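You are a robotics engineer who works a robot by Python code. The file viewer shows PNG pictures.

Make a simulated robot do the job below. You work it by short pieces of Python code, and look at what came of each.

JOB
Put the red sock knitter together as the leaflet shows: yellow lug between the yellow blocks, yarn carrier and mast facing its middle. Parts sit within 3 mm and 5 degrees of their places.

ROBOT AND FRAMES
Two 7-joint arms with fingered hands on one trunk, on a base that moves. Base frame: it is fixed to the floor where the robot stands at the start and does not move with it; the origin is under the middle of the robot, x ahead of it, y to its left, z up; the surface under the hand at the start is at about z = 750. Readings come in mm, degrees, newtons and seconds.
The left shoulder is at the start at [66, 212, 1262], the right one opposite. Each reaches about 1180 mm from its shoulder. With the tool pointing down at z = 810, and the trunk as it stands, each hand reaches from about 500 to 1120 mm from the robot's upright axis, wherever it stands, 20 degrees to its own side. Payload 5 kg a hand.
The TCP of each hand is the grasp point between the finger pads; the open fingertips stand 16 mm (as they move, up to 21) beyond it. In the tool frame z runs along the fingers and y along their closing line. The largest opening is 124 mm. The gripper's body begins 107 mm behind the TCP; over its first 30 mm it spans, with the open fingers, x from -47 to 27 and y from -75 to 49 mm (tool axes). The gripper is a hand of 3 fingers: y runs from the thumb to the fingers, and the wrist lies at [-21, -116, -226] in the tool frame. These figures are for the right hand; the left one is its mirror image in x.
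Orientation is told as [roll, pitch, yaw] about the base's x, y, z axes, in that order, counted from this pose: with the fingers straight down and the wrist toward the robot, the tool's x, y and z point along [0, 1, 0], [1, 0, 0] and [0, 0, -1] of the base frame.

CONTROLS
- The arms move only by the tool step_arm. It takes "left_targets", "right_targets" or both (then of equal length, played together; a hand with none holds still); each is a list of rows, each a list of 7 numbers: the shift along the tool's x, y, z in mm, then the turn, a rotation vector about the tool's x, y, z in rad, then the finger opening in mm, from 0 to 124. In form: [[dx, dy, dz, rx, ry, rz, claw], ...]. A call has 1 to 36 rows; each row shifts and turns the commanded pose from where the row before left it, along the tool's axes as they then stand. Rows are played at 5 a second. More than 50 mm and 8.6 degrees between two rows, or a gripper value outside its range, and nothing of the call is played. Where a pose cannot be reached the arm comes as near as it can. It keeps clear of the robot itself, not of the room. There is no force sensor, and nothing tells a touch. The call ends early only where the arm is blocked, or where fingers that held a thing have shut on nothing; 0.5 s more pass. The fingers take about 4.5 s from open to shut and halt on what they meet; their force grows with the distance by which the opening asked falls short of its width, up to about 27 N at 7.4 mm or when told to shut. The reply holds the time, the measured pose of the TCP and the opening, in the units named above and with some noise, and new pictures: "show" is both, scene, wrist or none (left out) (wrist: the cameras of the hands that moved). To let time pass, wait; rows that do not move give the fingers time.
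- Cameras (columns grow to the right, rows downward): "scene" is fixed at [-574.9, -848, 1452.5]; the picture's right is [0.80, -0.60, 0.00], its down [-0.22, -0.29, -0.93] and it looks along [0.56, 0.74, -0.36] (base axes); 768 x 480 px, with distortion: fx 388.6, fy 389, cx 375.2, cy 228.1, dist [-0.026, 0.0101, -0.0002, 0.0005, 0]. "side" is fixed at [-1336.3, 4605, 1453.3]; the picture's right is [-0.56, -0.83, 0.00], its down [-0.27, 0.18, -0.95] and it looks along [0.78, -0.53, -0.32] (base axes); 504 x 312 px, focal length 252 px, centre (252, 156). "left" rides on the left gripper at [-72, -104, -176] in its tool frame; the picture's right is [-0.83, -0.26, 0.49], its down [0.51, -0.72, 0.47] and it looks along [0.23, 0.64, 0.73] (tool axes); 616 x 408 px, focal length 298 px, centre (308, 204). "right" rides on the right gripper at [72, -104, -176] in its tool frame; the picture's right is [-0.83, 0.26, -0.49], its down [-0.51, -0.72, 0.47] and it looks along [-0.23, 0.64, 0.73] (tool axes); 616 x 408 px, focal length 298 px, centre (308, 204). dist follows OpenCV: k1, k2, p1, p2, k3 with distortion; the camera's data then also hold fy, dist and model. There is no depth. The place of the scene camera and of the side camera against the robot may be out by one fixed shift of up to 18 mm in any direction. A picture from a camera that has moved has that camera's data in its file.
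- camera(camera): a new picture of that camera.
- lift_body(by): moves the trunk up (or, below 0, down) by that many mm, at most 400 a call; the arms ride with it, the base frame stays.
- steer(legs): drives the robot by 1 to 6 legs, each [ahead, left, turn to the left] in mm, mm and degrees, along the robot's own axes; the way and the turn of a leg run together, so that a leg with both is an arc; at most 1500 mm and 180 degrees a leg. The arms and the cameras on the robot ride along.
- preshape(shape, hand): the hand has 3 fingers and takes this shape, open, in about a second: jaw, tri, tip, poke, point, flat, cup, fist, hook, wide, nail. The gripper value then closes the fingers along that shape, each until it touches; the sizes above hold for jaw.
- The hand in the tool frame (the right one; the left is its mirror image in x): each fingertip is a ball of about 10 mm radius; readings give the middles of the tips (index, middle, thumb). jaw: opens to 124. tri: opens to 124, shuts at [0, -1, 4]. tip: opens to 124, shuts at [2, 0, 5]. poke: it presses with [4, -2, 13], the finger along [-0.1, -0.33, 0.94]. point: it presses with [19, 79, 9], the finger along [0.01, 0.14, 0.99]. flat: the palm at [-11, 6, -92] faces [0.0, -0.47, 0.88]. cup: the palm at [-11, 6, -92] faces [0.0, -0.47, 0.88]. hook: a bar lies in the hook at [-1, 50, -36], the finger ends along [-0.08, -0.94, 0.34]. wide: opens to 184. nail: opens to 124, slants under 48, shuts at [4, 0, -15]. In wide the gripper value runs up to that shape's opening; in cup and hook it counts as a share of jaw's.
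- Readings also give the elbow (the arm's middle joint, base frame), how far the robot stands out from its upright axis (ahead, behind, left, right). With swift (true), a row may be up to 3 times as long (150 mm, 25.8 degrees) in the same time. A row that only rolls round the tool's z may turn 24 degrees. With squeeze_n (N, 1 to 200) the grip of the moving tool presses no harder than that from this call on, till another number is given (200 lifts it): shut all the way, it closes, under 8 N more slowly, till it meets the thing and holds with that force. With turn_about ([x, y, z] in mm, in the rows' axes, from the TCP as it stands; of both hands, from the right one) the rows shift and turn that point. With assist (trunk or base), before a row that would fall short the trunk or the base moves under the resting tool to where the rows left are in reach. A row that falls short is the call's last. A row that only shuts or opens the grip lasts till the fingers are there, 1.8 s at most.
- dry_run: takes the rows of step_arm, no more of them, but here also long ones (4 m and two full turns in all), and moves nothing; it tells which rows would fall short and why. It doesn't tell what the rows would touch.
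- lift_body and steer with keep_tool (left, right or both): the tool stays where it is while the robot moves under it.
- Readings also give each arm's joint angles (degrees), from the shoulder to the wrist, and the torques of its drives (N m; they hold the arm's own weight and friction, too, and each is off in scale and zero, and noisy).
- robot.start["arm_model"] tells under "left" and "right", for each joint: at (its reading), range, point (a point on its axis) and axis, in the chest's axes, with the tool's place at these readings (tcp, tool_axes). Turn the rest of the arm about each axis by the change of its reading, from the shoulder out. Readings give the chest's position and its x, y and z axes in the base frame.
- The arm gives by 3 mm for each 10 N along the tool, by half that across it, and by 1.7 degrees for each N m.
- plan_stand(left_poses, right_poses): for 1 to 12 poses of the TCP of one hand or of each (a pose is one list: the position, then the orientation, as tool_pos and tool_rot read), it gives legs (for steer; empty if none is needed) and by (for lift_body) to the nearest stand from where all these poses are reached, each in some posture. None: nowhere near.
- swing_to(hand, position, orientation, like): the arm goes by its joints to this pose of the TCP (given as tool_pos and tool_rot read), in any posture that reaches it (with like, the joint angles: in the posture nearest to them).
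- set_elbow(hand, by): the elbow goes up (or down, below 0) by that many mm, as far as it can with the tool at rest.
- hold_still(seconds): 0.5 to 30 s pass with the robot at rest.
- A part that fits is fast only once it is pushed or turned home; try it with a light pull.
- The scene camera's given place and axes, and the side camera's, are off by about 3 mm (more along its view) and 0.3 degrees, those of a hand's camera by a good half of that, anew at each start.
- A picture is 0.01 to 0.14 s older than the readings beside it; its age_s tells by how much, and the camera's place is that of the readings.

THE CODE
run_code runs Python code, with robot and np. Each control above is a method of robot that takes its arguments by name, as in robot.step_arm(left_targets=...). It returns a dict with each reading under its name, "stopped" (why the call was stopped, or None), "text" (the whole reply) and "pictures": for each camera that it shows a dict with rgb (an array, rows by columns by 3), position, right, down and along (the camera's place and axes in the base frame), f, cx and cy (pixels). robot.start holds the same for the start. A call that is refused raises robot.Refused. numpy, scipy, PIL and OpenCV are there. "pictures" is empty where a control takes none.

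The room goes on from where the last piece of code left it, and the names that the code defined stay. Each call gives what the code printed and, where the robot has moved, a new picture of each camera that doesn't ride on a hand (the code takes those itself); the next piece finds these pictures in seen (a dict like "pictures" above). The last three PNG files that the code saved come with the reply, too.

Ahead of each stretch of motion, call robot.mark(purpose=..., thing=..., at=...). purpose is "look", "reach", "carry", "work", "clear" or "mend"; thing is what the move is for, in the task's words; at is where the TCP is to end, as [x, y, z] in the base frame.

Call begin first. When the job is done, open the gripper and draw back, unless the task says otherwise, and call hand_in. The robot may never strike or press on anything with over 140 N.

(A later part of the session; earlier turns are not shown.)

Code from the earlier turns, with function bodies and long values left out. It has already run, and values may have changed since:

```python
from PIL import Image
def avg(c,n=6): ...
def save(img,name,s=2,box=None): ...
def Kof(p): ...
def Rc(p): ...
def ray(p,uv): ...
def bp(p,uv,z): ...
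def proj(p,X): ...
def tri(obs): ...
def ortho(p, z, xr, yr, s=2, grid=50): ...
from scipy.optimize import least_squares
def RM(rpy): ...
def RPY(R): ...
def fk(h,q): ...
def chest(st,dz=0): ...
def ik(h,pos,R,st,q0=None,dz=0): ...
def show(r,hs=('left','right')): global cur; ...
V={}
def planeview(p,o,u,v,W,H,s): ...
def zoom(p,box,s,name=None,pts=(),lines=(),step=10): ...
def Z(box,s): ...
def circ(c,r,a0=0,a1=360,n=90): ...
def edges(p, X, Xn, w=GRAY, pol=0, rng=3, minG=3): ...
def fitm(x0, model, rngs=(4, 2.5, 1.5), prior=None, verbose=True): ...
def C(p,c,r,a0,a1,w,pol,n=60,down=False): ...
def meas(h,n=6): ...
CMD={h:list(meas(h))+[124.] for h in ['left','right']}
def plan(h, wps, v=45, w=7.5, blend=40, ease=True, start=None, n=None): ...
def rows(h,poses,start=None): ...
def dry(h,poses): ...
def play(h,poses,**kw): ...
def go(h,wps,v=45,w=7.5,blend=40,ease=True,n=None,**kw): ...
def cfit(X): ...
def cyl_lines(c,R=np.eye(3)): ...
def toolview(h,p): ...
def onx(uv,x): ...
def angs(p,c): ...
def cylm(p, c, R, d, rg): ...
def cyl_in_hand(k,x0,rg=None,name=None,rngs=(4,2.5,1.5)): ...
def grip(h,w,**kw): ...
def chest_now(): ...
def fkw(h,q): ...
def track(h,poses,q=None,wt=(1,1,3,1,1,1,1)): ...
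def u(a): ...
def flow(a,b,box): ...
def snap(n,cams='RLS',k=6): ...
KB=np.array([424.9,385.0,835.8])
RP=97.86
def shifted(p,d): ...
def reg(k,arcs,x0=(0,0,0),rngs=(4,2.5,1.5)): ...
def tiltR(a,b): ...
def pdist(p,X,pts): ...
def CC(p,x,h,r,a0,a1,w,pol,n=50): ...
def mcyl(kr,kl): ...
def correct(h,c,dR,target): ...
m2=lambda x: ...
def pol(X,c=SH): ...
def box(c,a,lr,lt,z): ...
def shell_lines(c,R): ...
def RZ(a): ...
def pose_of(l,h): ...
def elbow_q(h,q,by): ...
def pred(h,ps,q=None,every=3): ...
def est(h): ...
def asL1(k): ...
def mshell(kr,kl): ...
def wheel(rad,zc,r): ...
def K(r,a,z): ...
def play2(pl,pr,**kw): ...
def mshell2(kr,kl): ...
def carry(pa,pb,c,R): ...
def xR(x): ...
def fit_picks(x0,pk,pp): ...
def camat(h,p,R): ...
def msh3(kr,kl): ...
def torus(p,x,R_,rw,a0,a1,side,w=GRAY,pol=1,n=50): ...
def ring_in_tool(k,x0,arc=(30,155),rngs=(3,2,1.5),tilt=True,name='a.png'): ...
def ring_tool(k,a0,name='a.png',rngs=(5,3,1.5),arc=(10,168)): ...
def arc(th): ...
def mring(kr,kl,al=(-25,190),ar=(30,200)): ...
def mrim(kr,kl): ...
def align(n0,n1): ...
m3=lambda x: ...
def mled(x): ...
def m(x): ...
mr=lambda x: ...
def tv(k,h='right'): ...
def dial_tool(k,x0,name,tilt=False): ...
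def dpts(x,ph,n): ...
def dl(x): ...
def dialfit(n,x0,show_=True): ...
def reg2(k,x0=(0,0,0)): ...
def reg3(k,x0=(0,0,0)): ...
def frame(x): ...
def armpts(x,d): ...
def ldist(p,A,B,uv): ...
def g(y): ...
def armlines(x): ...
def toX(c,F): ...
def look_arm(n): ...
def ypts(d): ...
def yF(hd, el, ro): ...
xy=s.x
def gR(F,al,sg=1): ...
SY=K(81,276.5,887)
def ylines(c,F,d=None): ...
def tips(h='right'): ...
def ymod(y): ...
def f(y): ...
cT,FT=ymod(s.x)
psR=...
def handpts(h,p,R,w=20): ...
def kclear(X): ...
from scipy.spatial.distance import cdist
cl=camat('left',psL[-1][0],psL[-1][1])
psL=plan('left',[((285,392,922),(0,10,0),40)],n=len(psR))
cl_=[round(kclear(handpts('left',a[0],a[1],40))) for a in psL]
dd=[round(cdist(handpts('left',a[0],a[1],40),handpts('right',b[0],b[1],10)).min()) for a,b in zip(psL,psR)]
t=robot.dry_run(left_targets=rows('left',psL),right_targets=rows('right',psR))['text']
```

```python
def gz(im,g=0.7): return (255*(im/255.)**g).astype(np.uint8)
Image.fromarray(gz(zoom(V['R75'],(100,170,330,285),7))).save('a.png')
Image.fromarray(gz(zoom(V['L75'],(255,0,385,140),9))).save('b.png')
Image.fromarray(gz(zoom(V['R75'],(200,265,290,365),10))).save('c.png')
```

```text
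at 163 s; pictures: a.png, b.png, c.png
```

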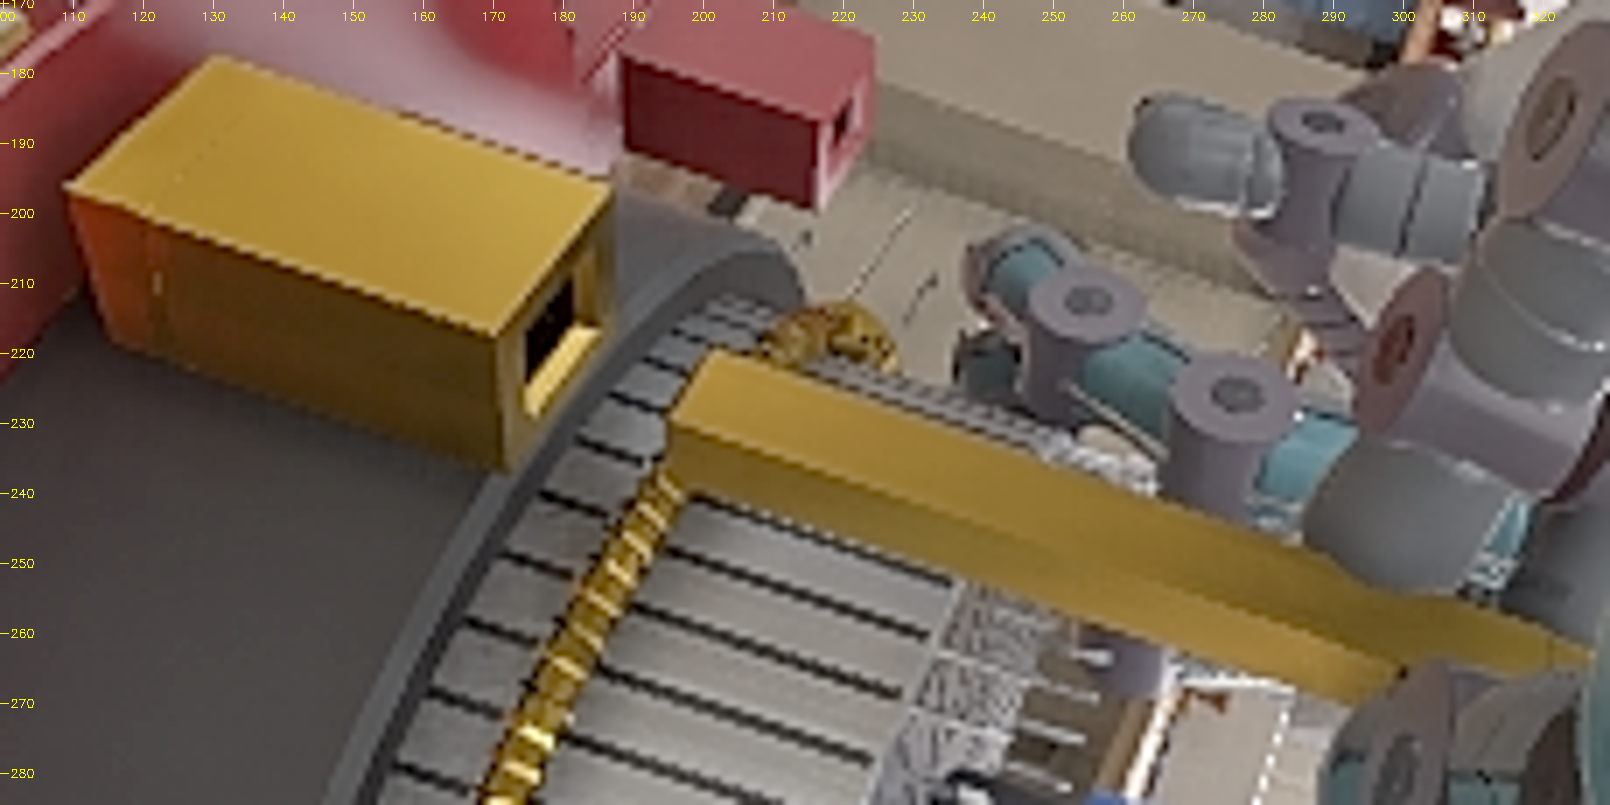

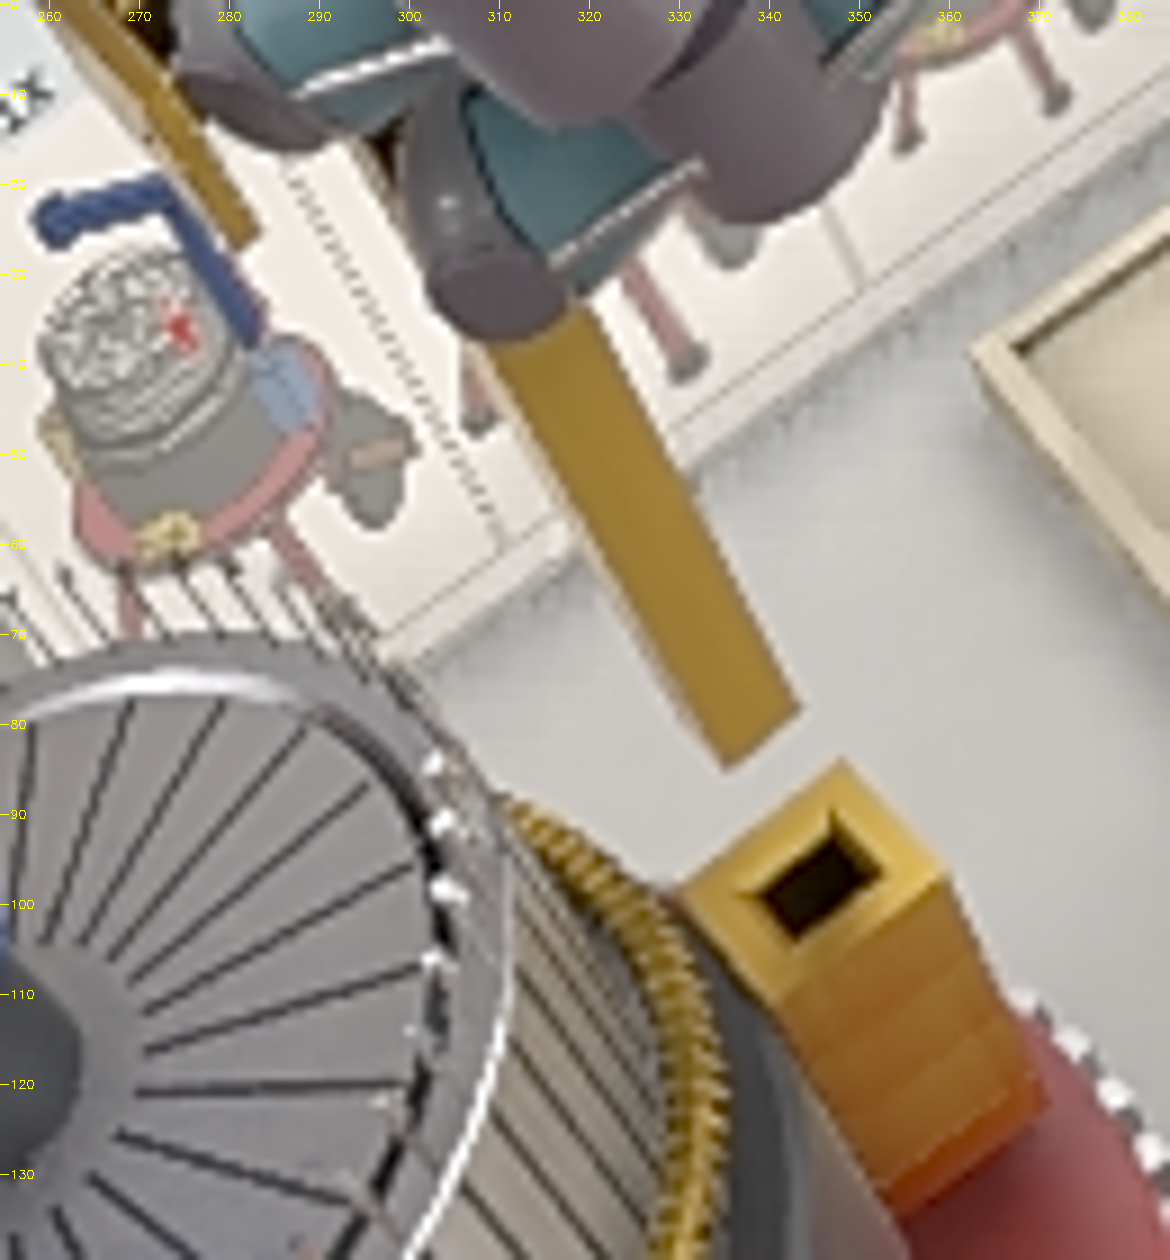

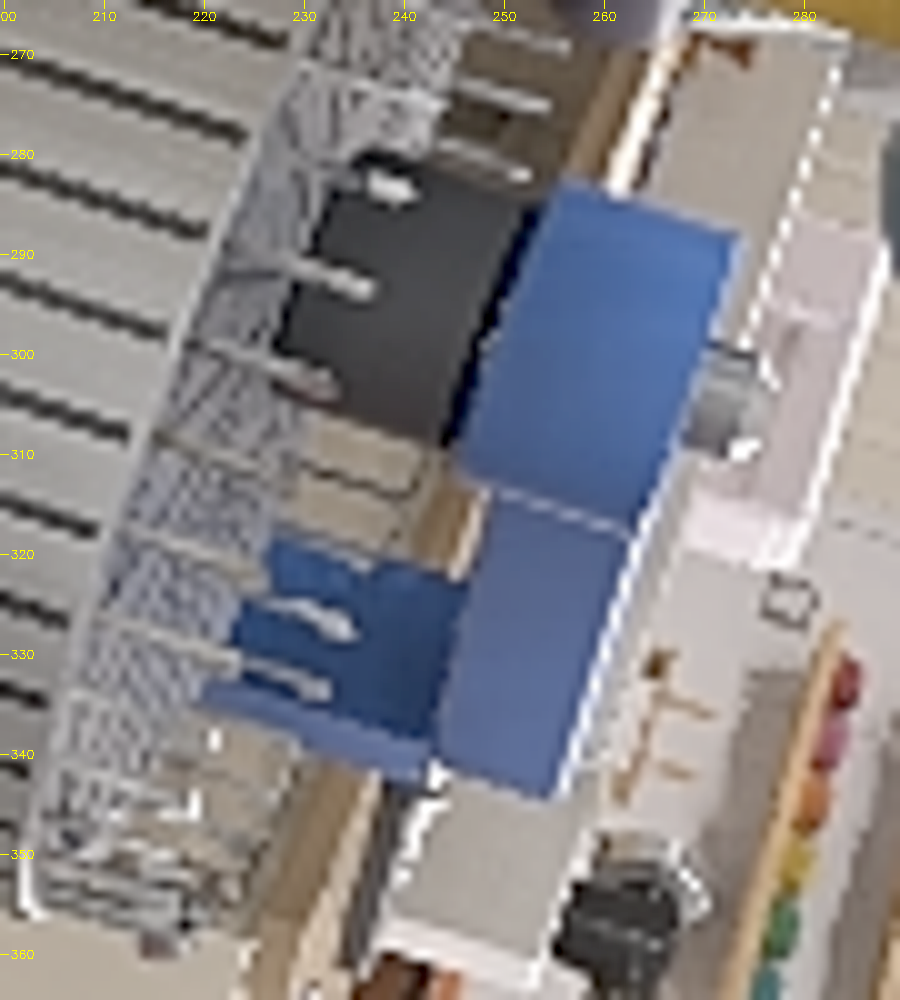

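```python
zr=Z((100,170),7); zl=Z((255,0),9); pr_,pl_=V['R75'],V['L75']
soR=[((-1,1,0),zr(614,186)),((-1,-1,0),zr(497,338)),((1,-1,0),zr(505,478)),((1,1,0),zr(617,335)),((-1,1,1),zr(216,52)),((-1,-1,1),zr(63,186)),((1,-1,1),zr(112,342))]
soL=[((-1,-1,0),zl(841,757)),((-1,1,0),zl(948,876)),((1,1,0),zl(779,1008)),((1,-1,0),zl(677,887)),((-1,1,1),zl(1052,1103)),((1,1,1),zl(902,1232))]
def sp(y,a): return y[:3]+RZ(y[3])@[a[0]*y[4]/2,a[1]*y[4]/2,-a[2]*y[5]]
def g(y):
    dd=y[6:9]
    return np.concatenate([proj(pr_,sp(y,a)+dd)-uv for a,uv in soR]+[proj(pl_,sp(y,a)-dd)-uv for a,uv in soL]+[dd*0.3])
s=least_squares(g,np.r_[SY,96.5,23,50,0,0,0]); print(s.x,np.std(s.fun)); ys=s.x; print(pol(ys[:3],KB))
V['R75r']=shifted(pr_,-ys[6:9]); V['L75r']=shifted(pl_,ys[6:9]); pr_,pl_=V['R75r'],V['L75r']
print('seam depth',least_squares(lambda h:proj(pr_,sp(ys,(-1,-1,h[0]/ys[5])))-zr(148,215),[40]).x)
obs=[(pr_,'fl',zr(713,346)),(pr_,'fr',zr(666,418)),(pr_,'frb',zr(670,482)),(pl_,'fl',zl(803,708)),(pl_,'flb',zl(728,772)),(pl_,'frb',zl(683,718)),(pl_,'pbl',zl(262,232))]
lobs=[(pr_,'fl','hl',zr(1300,545)),(pr_,'fl','hl',zr(1590,648)),(pr_,'frb','hrb',zr(1345,708)),(pr_,'fr','hr',zr(1000,535)),(pl_,'fl','hl',zl(590,310)),(pl_,'flb','hlb',zl(490,350)),(pl_,'frb','hrb',zl(352,150)),(pl_,'pbl','ptl',zl(95,0))]
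def f(y):
    F=frame(y); P={k:y[:3]+F@np.array(v) for k,v in ypts(xy[6:]).items()}
    return np.r_[np.concatenate([proj(p,P[k])-uv for p,k,uv in obs]),[ldist(p,P[a],P[b],uv) for p,a,b,uv in lobs]]
s=least_squares(f,np.r_[SY+[0,0,20],0,0,96.5]); print(s.x,s.fun.round(1)); yc=s.x
L=ylines(yc[:3],frame(yc))+[box(ys[:3],ys[3],ys[4],ys[4],ys[2]),circ((424.2,385.4,935.2),56.8),circ(KB,RP)]
zoom(pr_,(0,140,330,385),4,'a.png',lines=L); zoom(pl_,(215,0,405,260),4,'b.png',lines=L)
```

```text
[428.13 304.27 892.86  95.3   22.52  43.41   0.23   0.1    0.49] 0.3687643146007179
[[ 80.79 -87.71 892.86]]
seam depth [35.04]
[435.74 301.42 910.42  -1.87  -1.84  96.26] [-0.2  0.4  0.   0.3 -0.7 -0.3  0.5 -0.3  0.3 -0.1  0.2  0.2 -1.  -0.5
 -0.1  0.7  0.4  0.5 -0.3  1.   1.1 -0.7]
at 163 s; pictures: a.png, b.png
```

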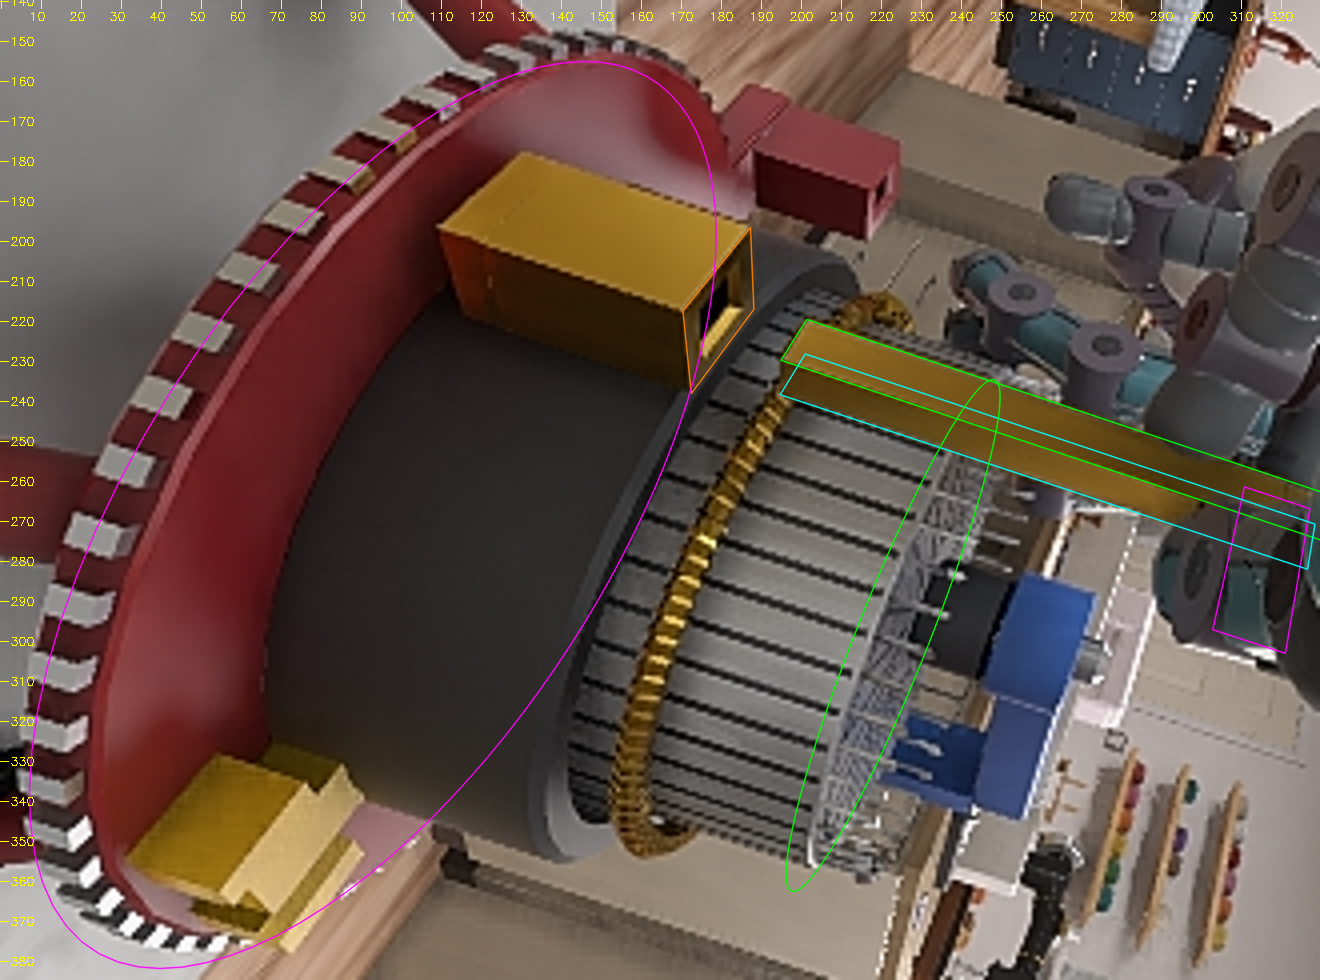

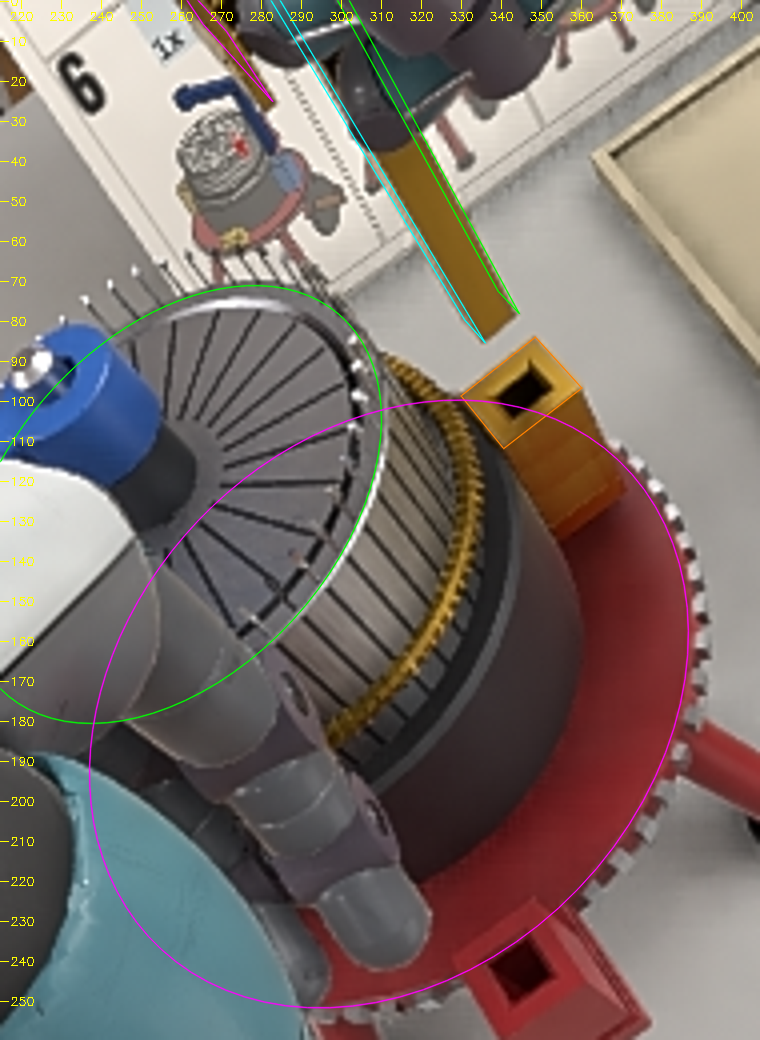

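```python
dR=RZ(95.9)@frame(yc).T
p,R,w=correct('right',yc[:3],dR,ys[:3]+[0,0,5.5]); print(p-CMD['right'][0],RPY(R))
r=go('right',[(p,R,None)],n=4)
snap(76,'RL')
Image.fromarray(gz(zoom(V['R76'],(115,180,315,290),8))).save('a.png')
Image.fromarray(gz(zoom(V['L76'],(265,10,385,140),10))).save('b.png')
print(flow('R75','R76',(240,230,300,270)),flow('L75','L76',(340,100,380,140)))
```

```text
[ -5.03   0.19 -12.22] [ -74.55   -2.64 -167.32]
t 164.6 stopped None base [-204.5, 81.1, 0.0] chest [-157.0, 79.7, 1270.9]
right [432.1, 303.6, 982.0] [-74.6, -2.6, -167.3] w 7.6 q [80.9, 8.3, -56.0, 67.6, 128.0, -97.2, -160.7] el [268.8, -169.8, 1012.0] 
   tau [40.55, -0.11, 12.83, 11.03, 2.63, 0.82, 0.49] tips [[12.4, 12.3, 4.6], [-11.5, 13.3, 4.1], [-0.1, -13.1, 3.0]]
   err [-0.54  2.34  2.83] [ 0.06 -0.02  0.02]
((1.046814111693191, -0.135787515548337), 0.2502798084965642) ((-0.0057090737211495934, 0.22421029534178416), 1.0147698110686005)
at 165 s; pictures: scene, side, a.png, b.png
```

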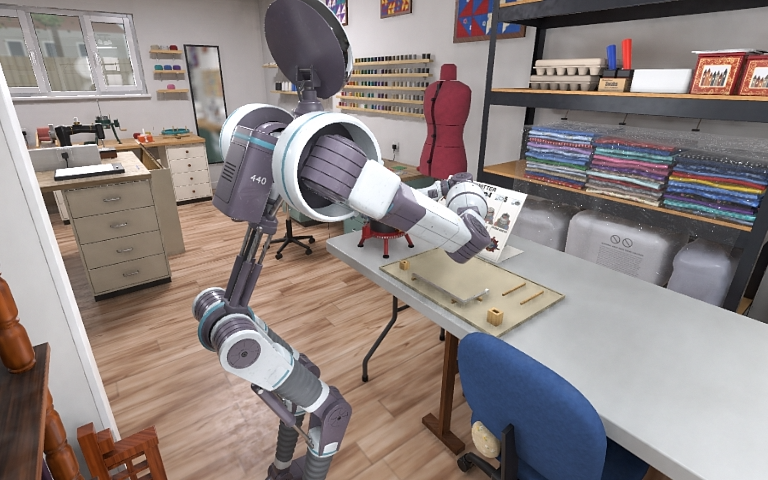

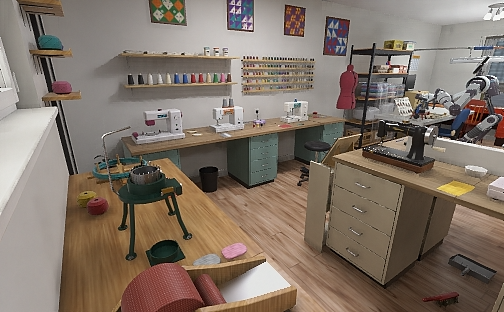

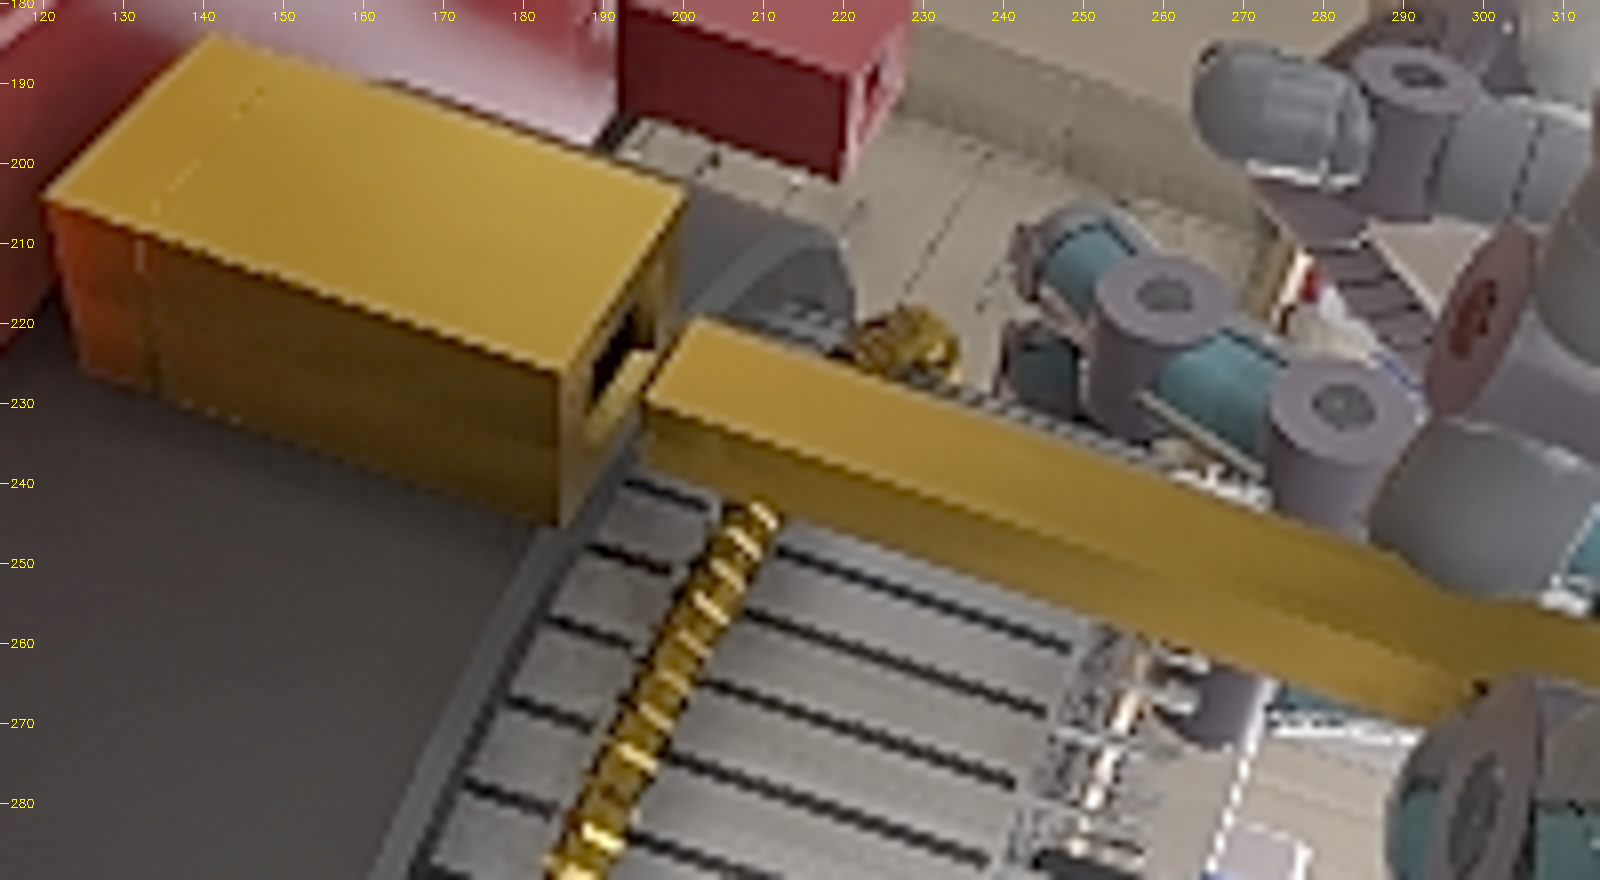

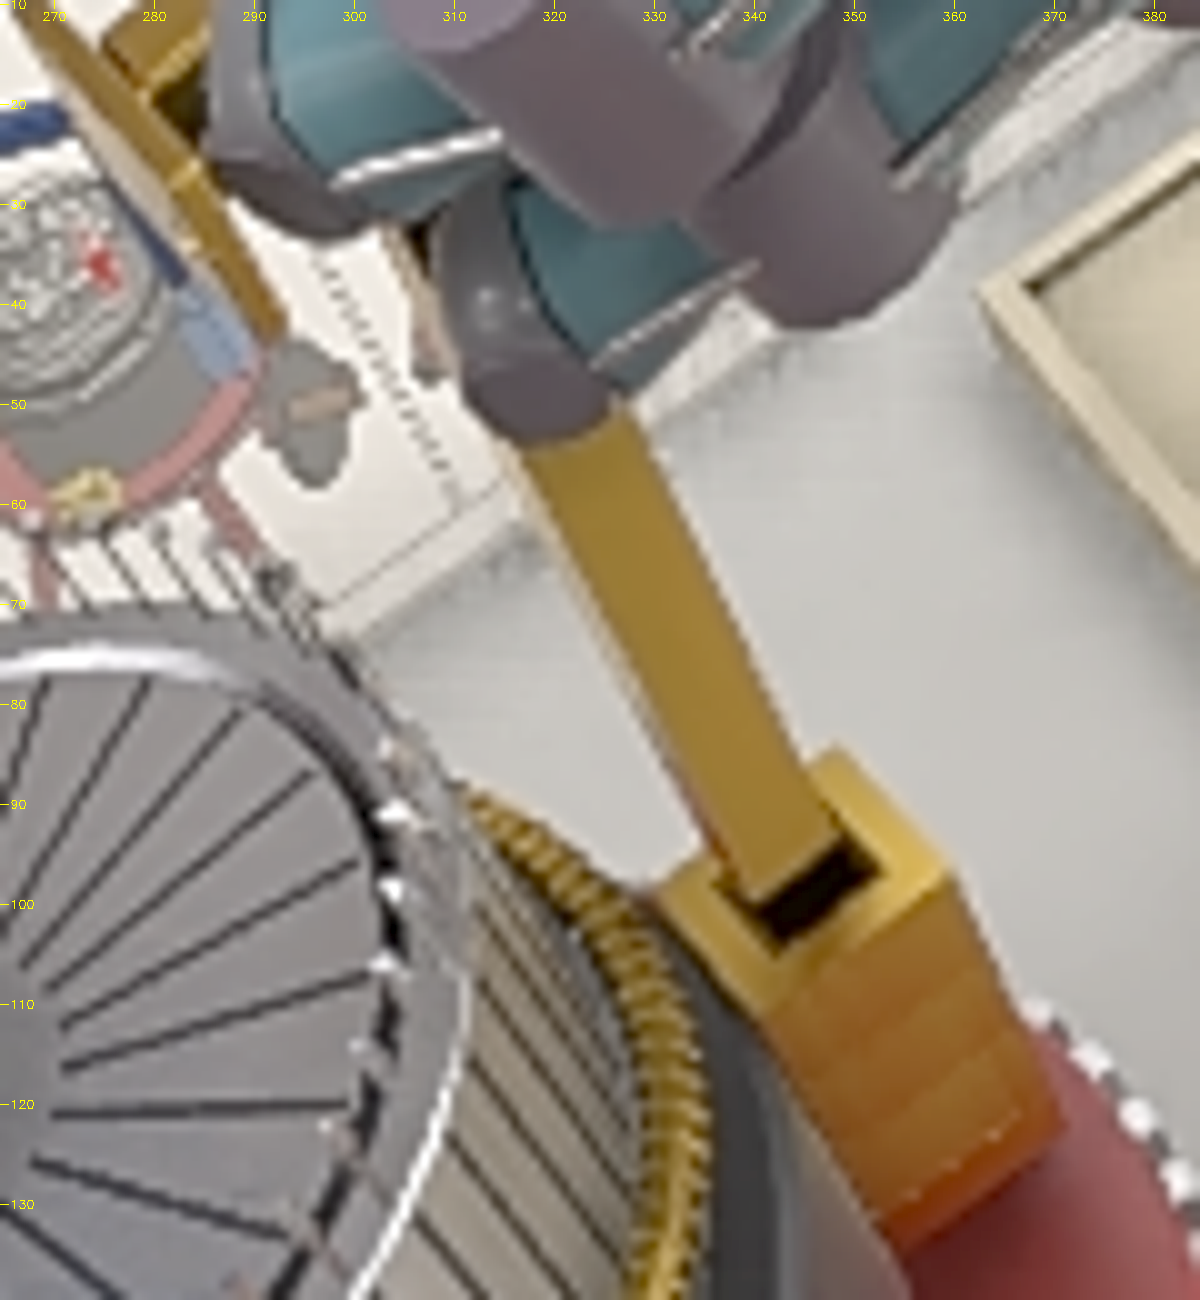

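```python
zr=Z((115,180),8); zl=Z((265,10),10)
def regso(k,so,y):
    s=least_squares(lambda d:np.concatenate([proj(V[k],sp(y,a)+d)-uv for a,uv in so]+[d*0.2]),[0,0,0]); V[k+'r']=shifted(V[k],-s.x); print(k,s.x,np.std(s.fun)); return V[k+'r']
pr_=regso('R76',[((-1,1,0),zr(688,188)),((-1,-1,0),zr(562,373)),((1,-1,0),zr(560,530)),((-1,1,1),zr(211,33)),((-1,-1,1),zr(42,196)),((1,-1,1),zr(84,368))],ys)
pl_=regso('L76',[((-1,-1,0),zl(836,743)),((-1,1,0),zl(953,875)),((1,1,0),zl(766,1020)),((1,-1,0),zl(652,888)),((-1,1,1),zl(1069,1127)),((1,1,1),zl(902,1270))],ys)
obs=[(pr_,'fl',zr(696,314)),(pr_,'fr',zr(641,397)),(pr_,'frb',zr(643,466)),(pl_,'fl',zl(843,838)),(pl_,'flb',zl(757,908))]
lobs=[(pr_,'fl','hl',zr(1365,540)),(pr_,'frb','hrb',zr(1420,728)),(pr_,'fr','hr',zr(1000,508)),(pl_,'fl','hl',zl(636,410)),(pl_,'flb','hlb',zl(520,450)),(pl_,'frb','hrb',zl(378,232))]
s=least_squares(f,np.r_[SY+[0,0,20],0,0,96.5]); print(s.x,s.fun.round(1)); yc=s.x; print('rel',yc[:3]-ys[:3])
```

```text
R76 [ 0.24  0.57 -0.08] 0.2722689450338831
L76 [-0.12  0.08 -0.57] 0.3621461143721984
[429.33 304.63 897.59   0.97   0.86  95.4 ] [-0.1  0.1  0.2 -0.4 -0.1 -0.2 -0.1  0.2 -0.1 -0.3 -0.1  0.4 -0.7 -0.1
  0.3 -0.1]
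rel [1.2  0.36 4.74]
at 165 s; pictures: none, as the robot has not moved
```

```python
p,R,w=correct('right',yc[:3],tiltR(-0.5,-0.45),ys[:3]+[0,0,3.5])
r=play('right',[(p,R,0.),(p+[0,0,-2],R,0.),(p+[0,0,-5],R,0.),(p+[0,0,-8],R,0.),(p+[0,0,-11],R,0.)])
e=r['right_tool_pos'][2]-CMD['right'][0][2]
snap(77,'RL')
Image.fromarray(gz(zoom(V['R77'],(115,180,315,290),8))).save('a.png')
Image.fromarray(gz(zoom(V['L77'],(265,10,385,140),8))).save('b.png')
```

```text
t 166.0 stopped None base [-204.5, 81.1, 0.0] chest [-157.0, 79.6, 1270.8]
right [430.3, 303.3, 967.9] [-74.1, -2.4, -167.3] w 7.9 q [80.2, 8.2, -56.2, 67.5, 127.0, -97.1, -161.4] el [263.8, -171.8, 1006.7] 
   tau [41.09, -2.78, 13.72, 10.92, 2.44, 0.85, 0.73] tips [[12.1, 12.5, 3.9], [-11.5, 13.3, 4.1], [-0.1, -13.1, 3.0]]
   err [-0.5   1.69  0.92] [0.12 0.12 0.04]
at 166 s; pictures: scene, side, a.png, b.png
```

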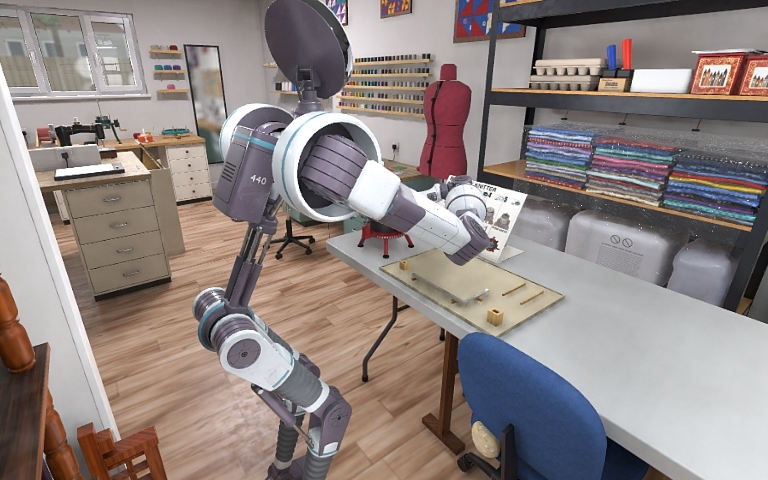

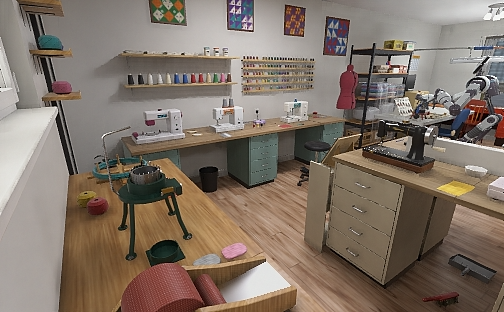

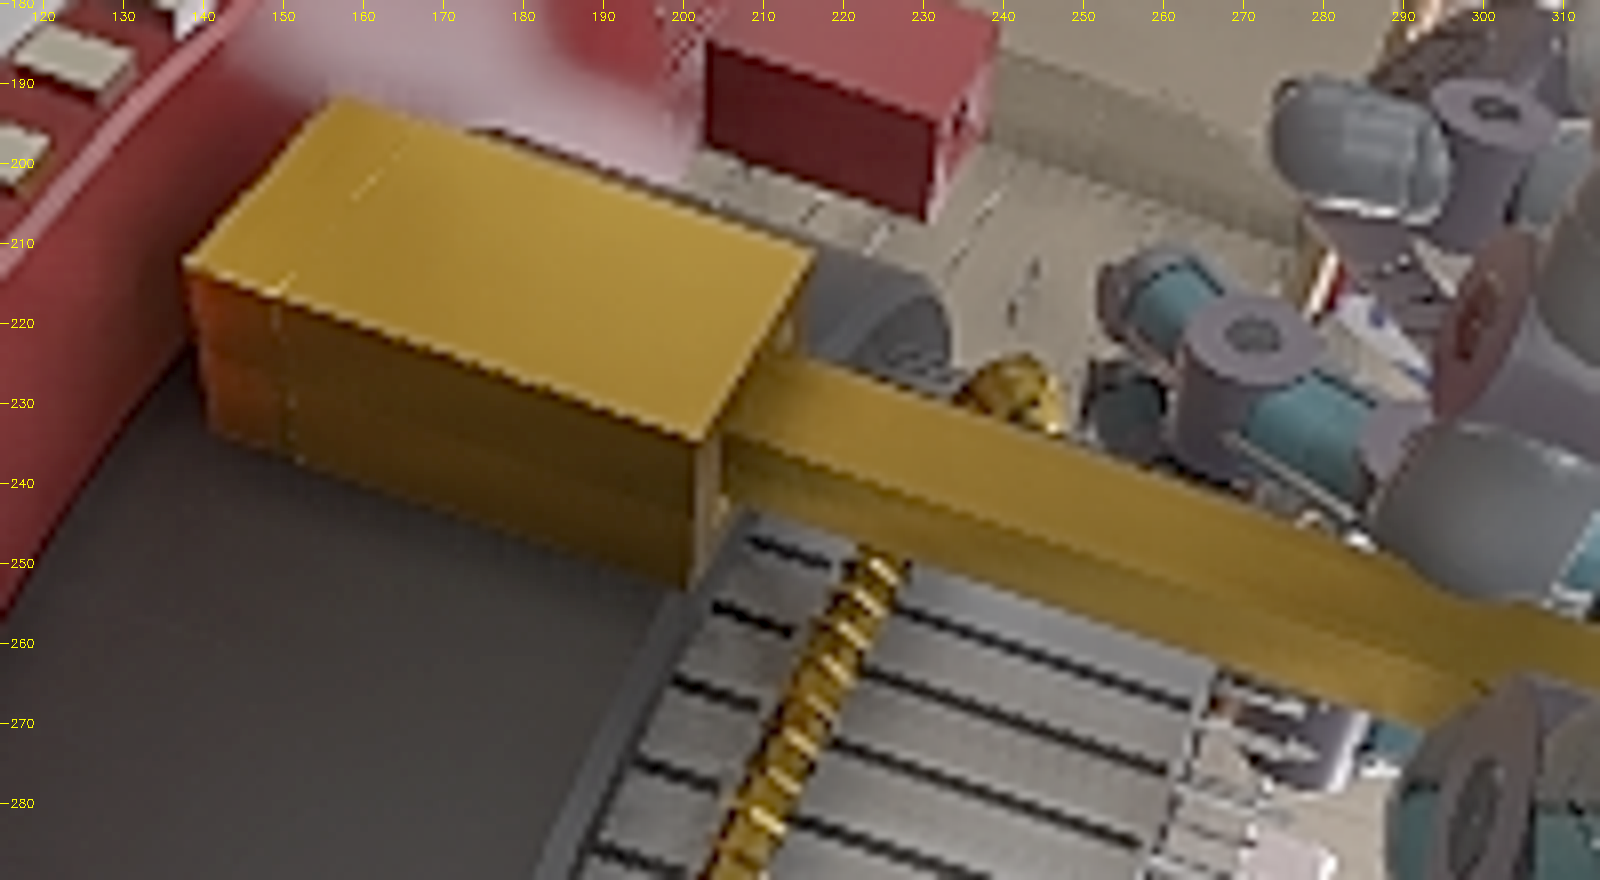

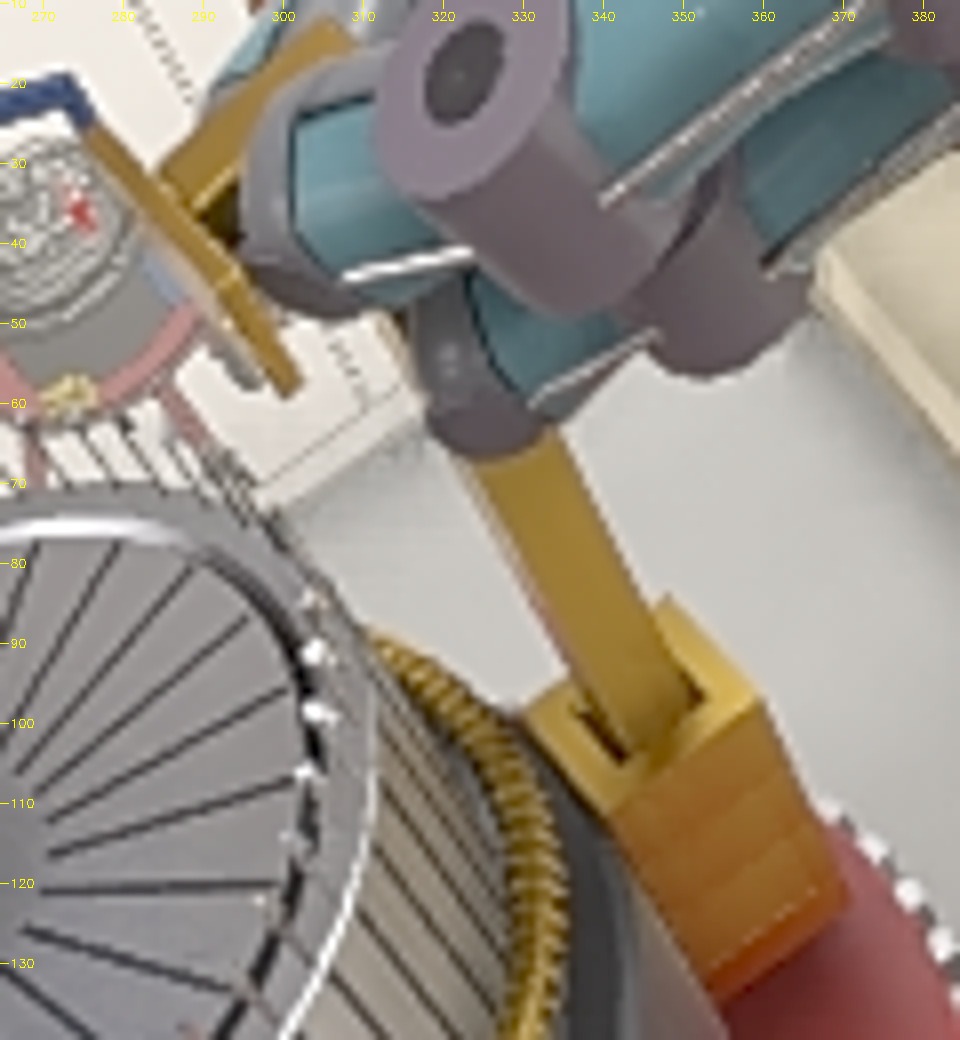

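```python
p=CMD['right'][0].copy()
r=go('right',[(p+[0,0.2,-28.5],None,None)],v=5,ease=True)
snap(78,'RL')
Image.fromarray(gz(zoom(V['R78'],(150,190,340,310),8))).save('a.png')
Image.fromarray(gz(zoom(V['L78'],(265,10,385,140),8))).save('b.png')
```

```text
t 167.9 stopped None base [-204.5, 81.1, 0.0] chest [-156.6, 79.8, 1272.2]
right [429.8, 304.0, 940.1] [-74.2, -2.3, -167.3] w 7.8 q [79.5, 8.0, -57.3, 65.4, 126.4, -97.4, -164.3] el [256.9, -168.3, 997.8] 
   tau [38.02, -0.2, 12.46, 11.03, 1.74, 0.71, 0.82] tips [[12.1, 12.5, 3.9], [-12.0, 12.2, 4.4], [-0.1, -13.1, 3.0]]
   err [-1.    2.19  1.62] [0.24 0.05 0.04]
at 168 s; pictures: scene, side, a.png, b.png
```

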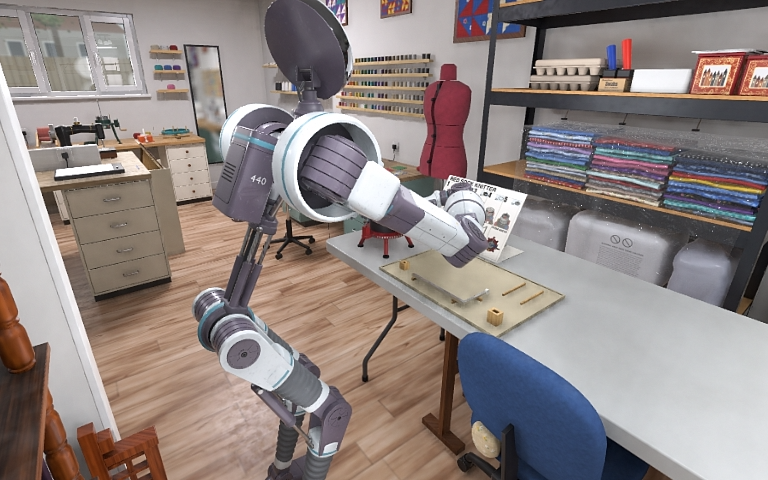

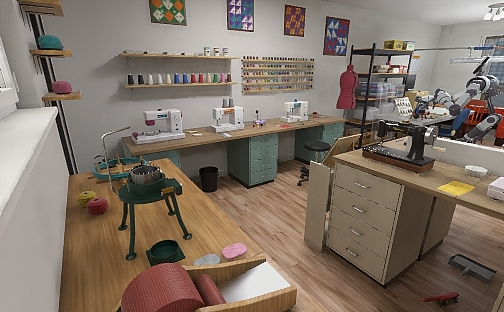

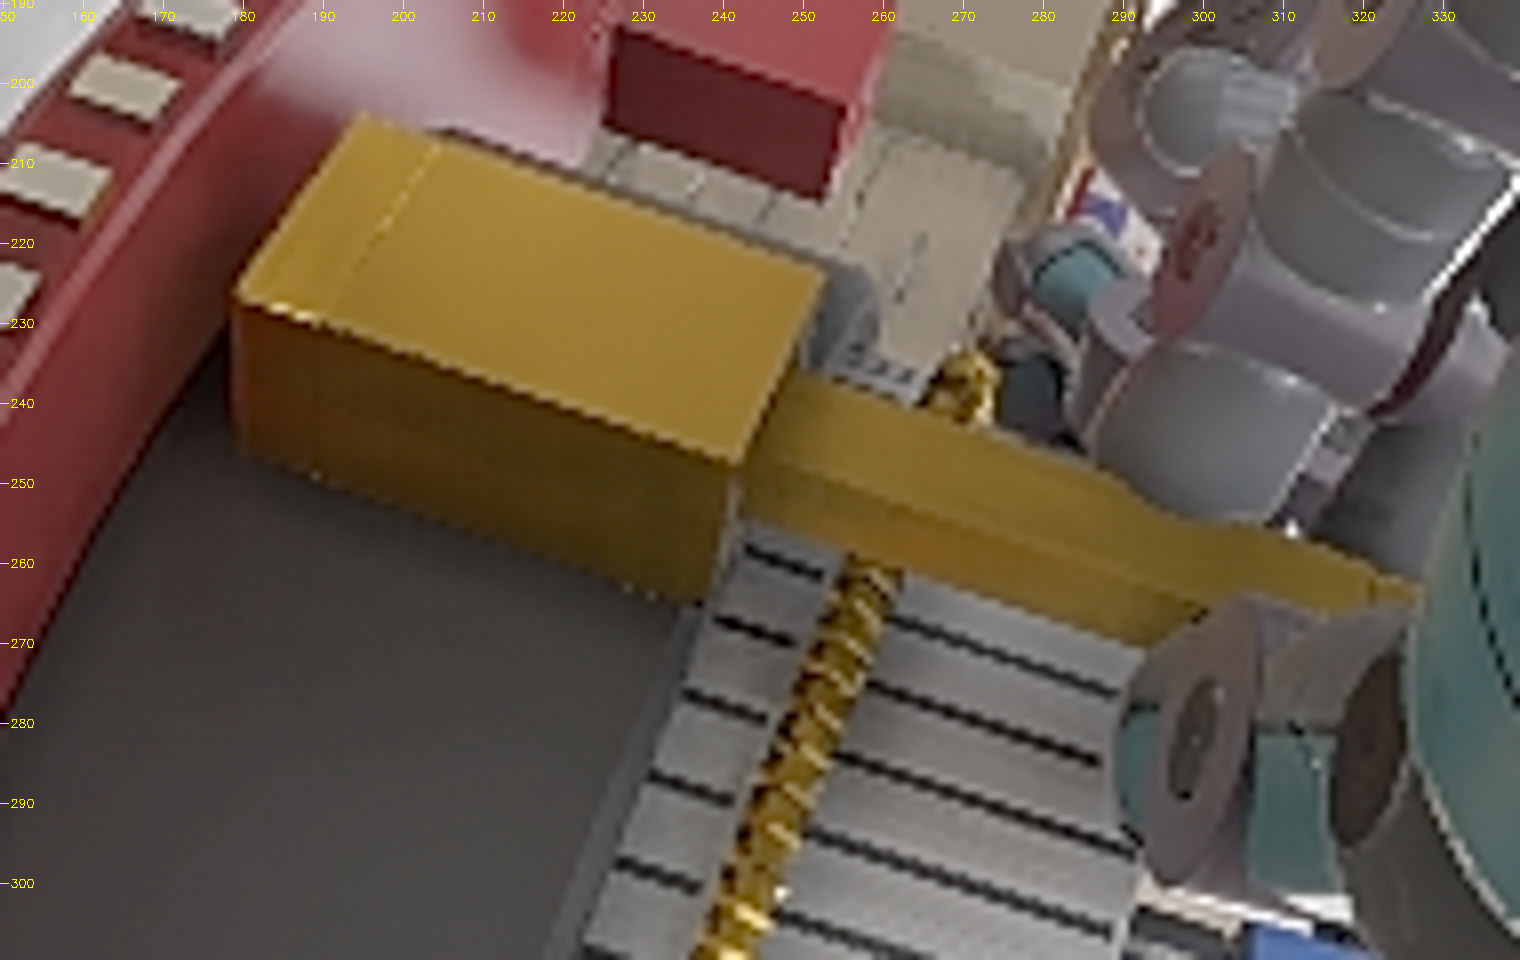

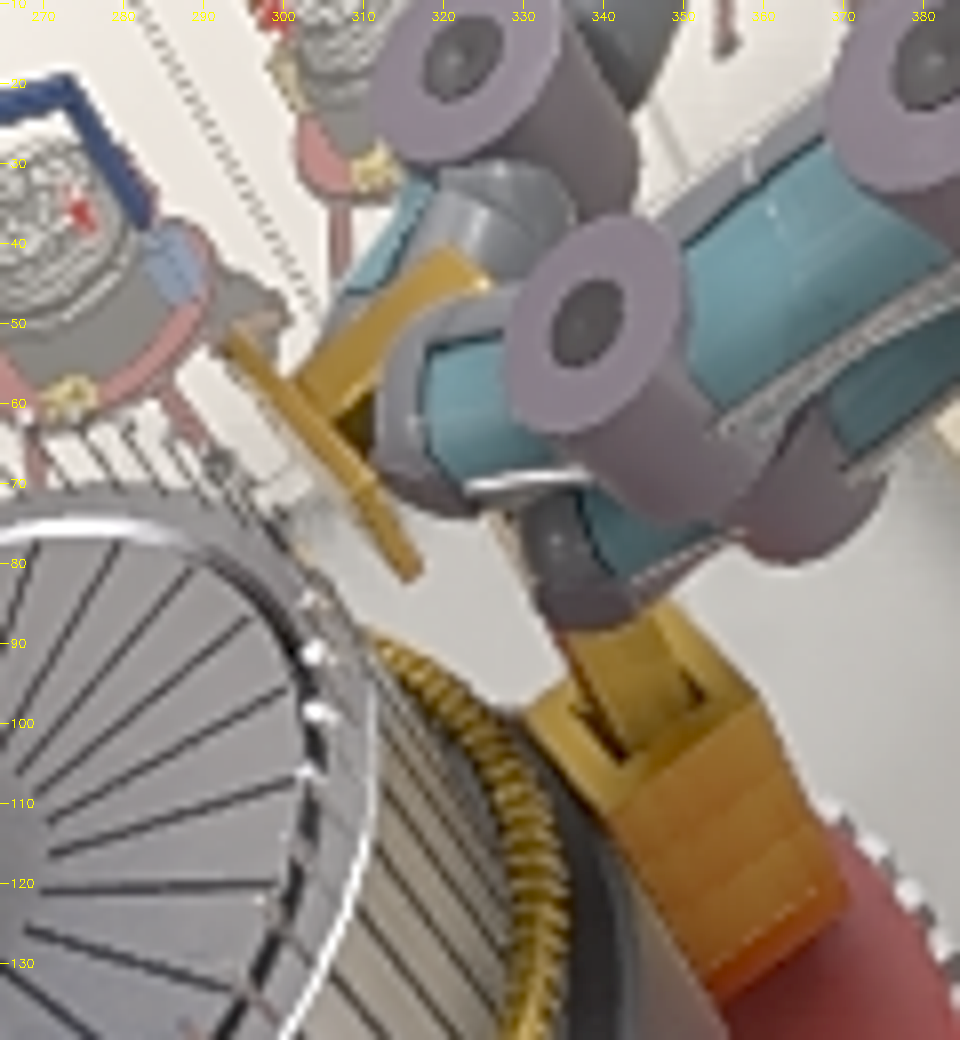

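```python
robot.mark(purpose='work',thing='yarn carrier',at=[431,302,936])
p=CMD['right'][0].copy()
r=go('right',[(p+[0,0,-3.5],None,None)],v=2,ease=False)
snap(79,'RL')
print('plate',flow('L78','L79',(290,48,320,84)),'socket',flow('L78','L79',(340,100,380,140)),'R socket',flow('R78','R79',(170,195,250,265)))
Image.fromarray(gz(zoom(V['R79'],(150,190,340,310),8))).save('a.png')
Image.fromarray(gz(zoom(V['L79'],(265,10,385,140),8))).save('b.png')
```

```text
t 168.6 stopped None base [-204.6, 81.1, 0.0] chest [-158.3, 79.9, 1270.8]
right [430.9, 303.7, 939.2] [-74.3, -2.3, -167.3] w 7.9 q [79.4, 7.8, -57.3, 64.9, 126.4, -97.6, -164.6] el [260.4, -166.1, 1001.6] 
   tau [36.04, 1.03, 8.82, 8.34, 0.05, 1.1, 0.77] tips [[12.1, 12.5, 3.9], [-12.1, 12.5, 4.0], [-1.3, -13.0, 2.9]]
   err [0.1  1.89 4.22] [0.33 0.07 0.04]
plate ((-0.44066109194986147, -0.22889879445011374), 0.9193358108630709) socket ((-0.2582405683228046, -0.14649633447191945), 1.0253519123919248) R socket ((0.6260755642087403, 0.23772400152066808), 0.9371348143950148)
at 169 s; pictures: scene, side, a.png, b.png
```

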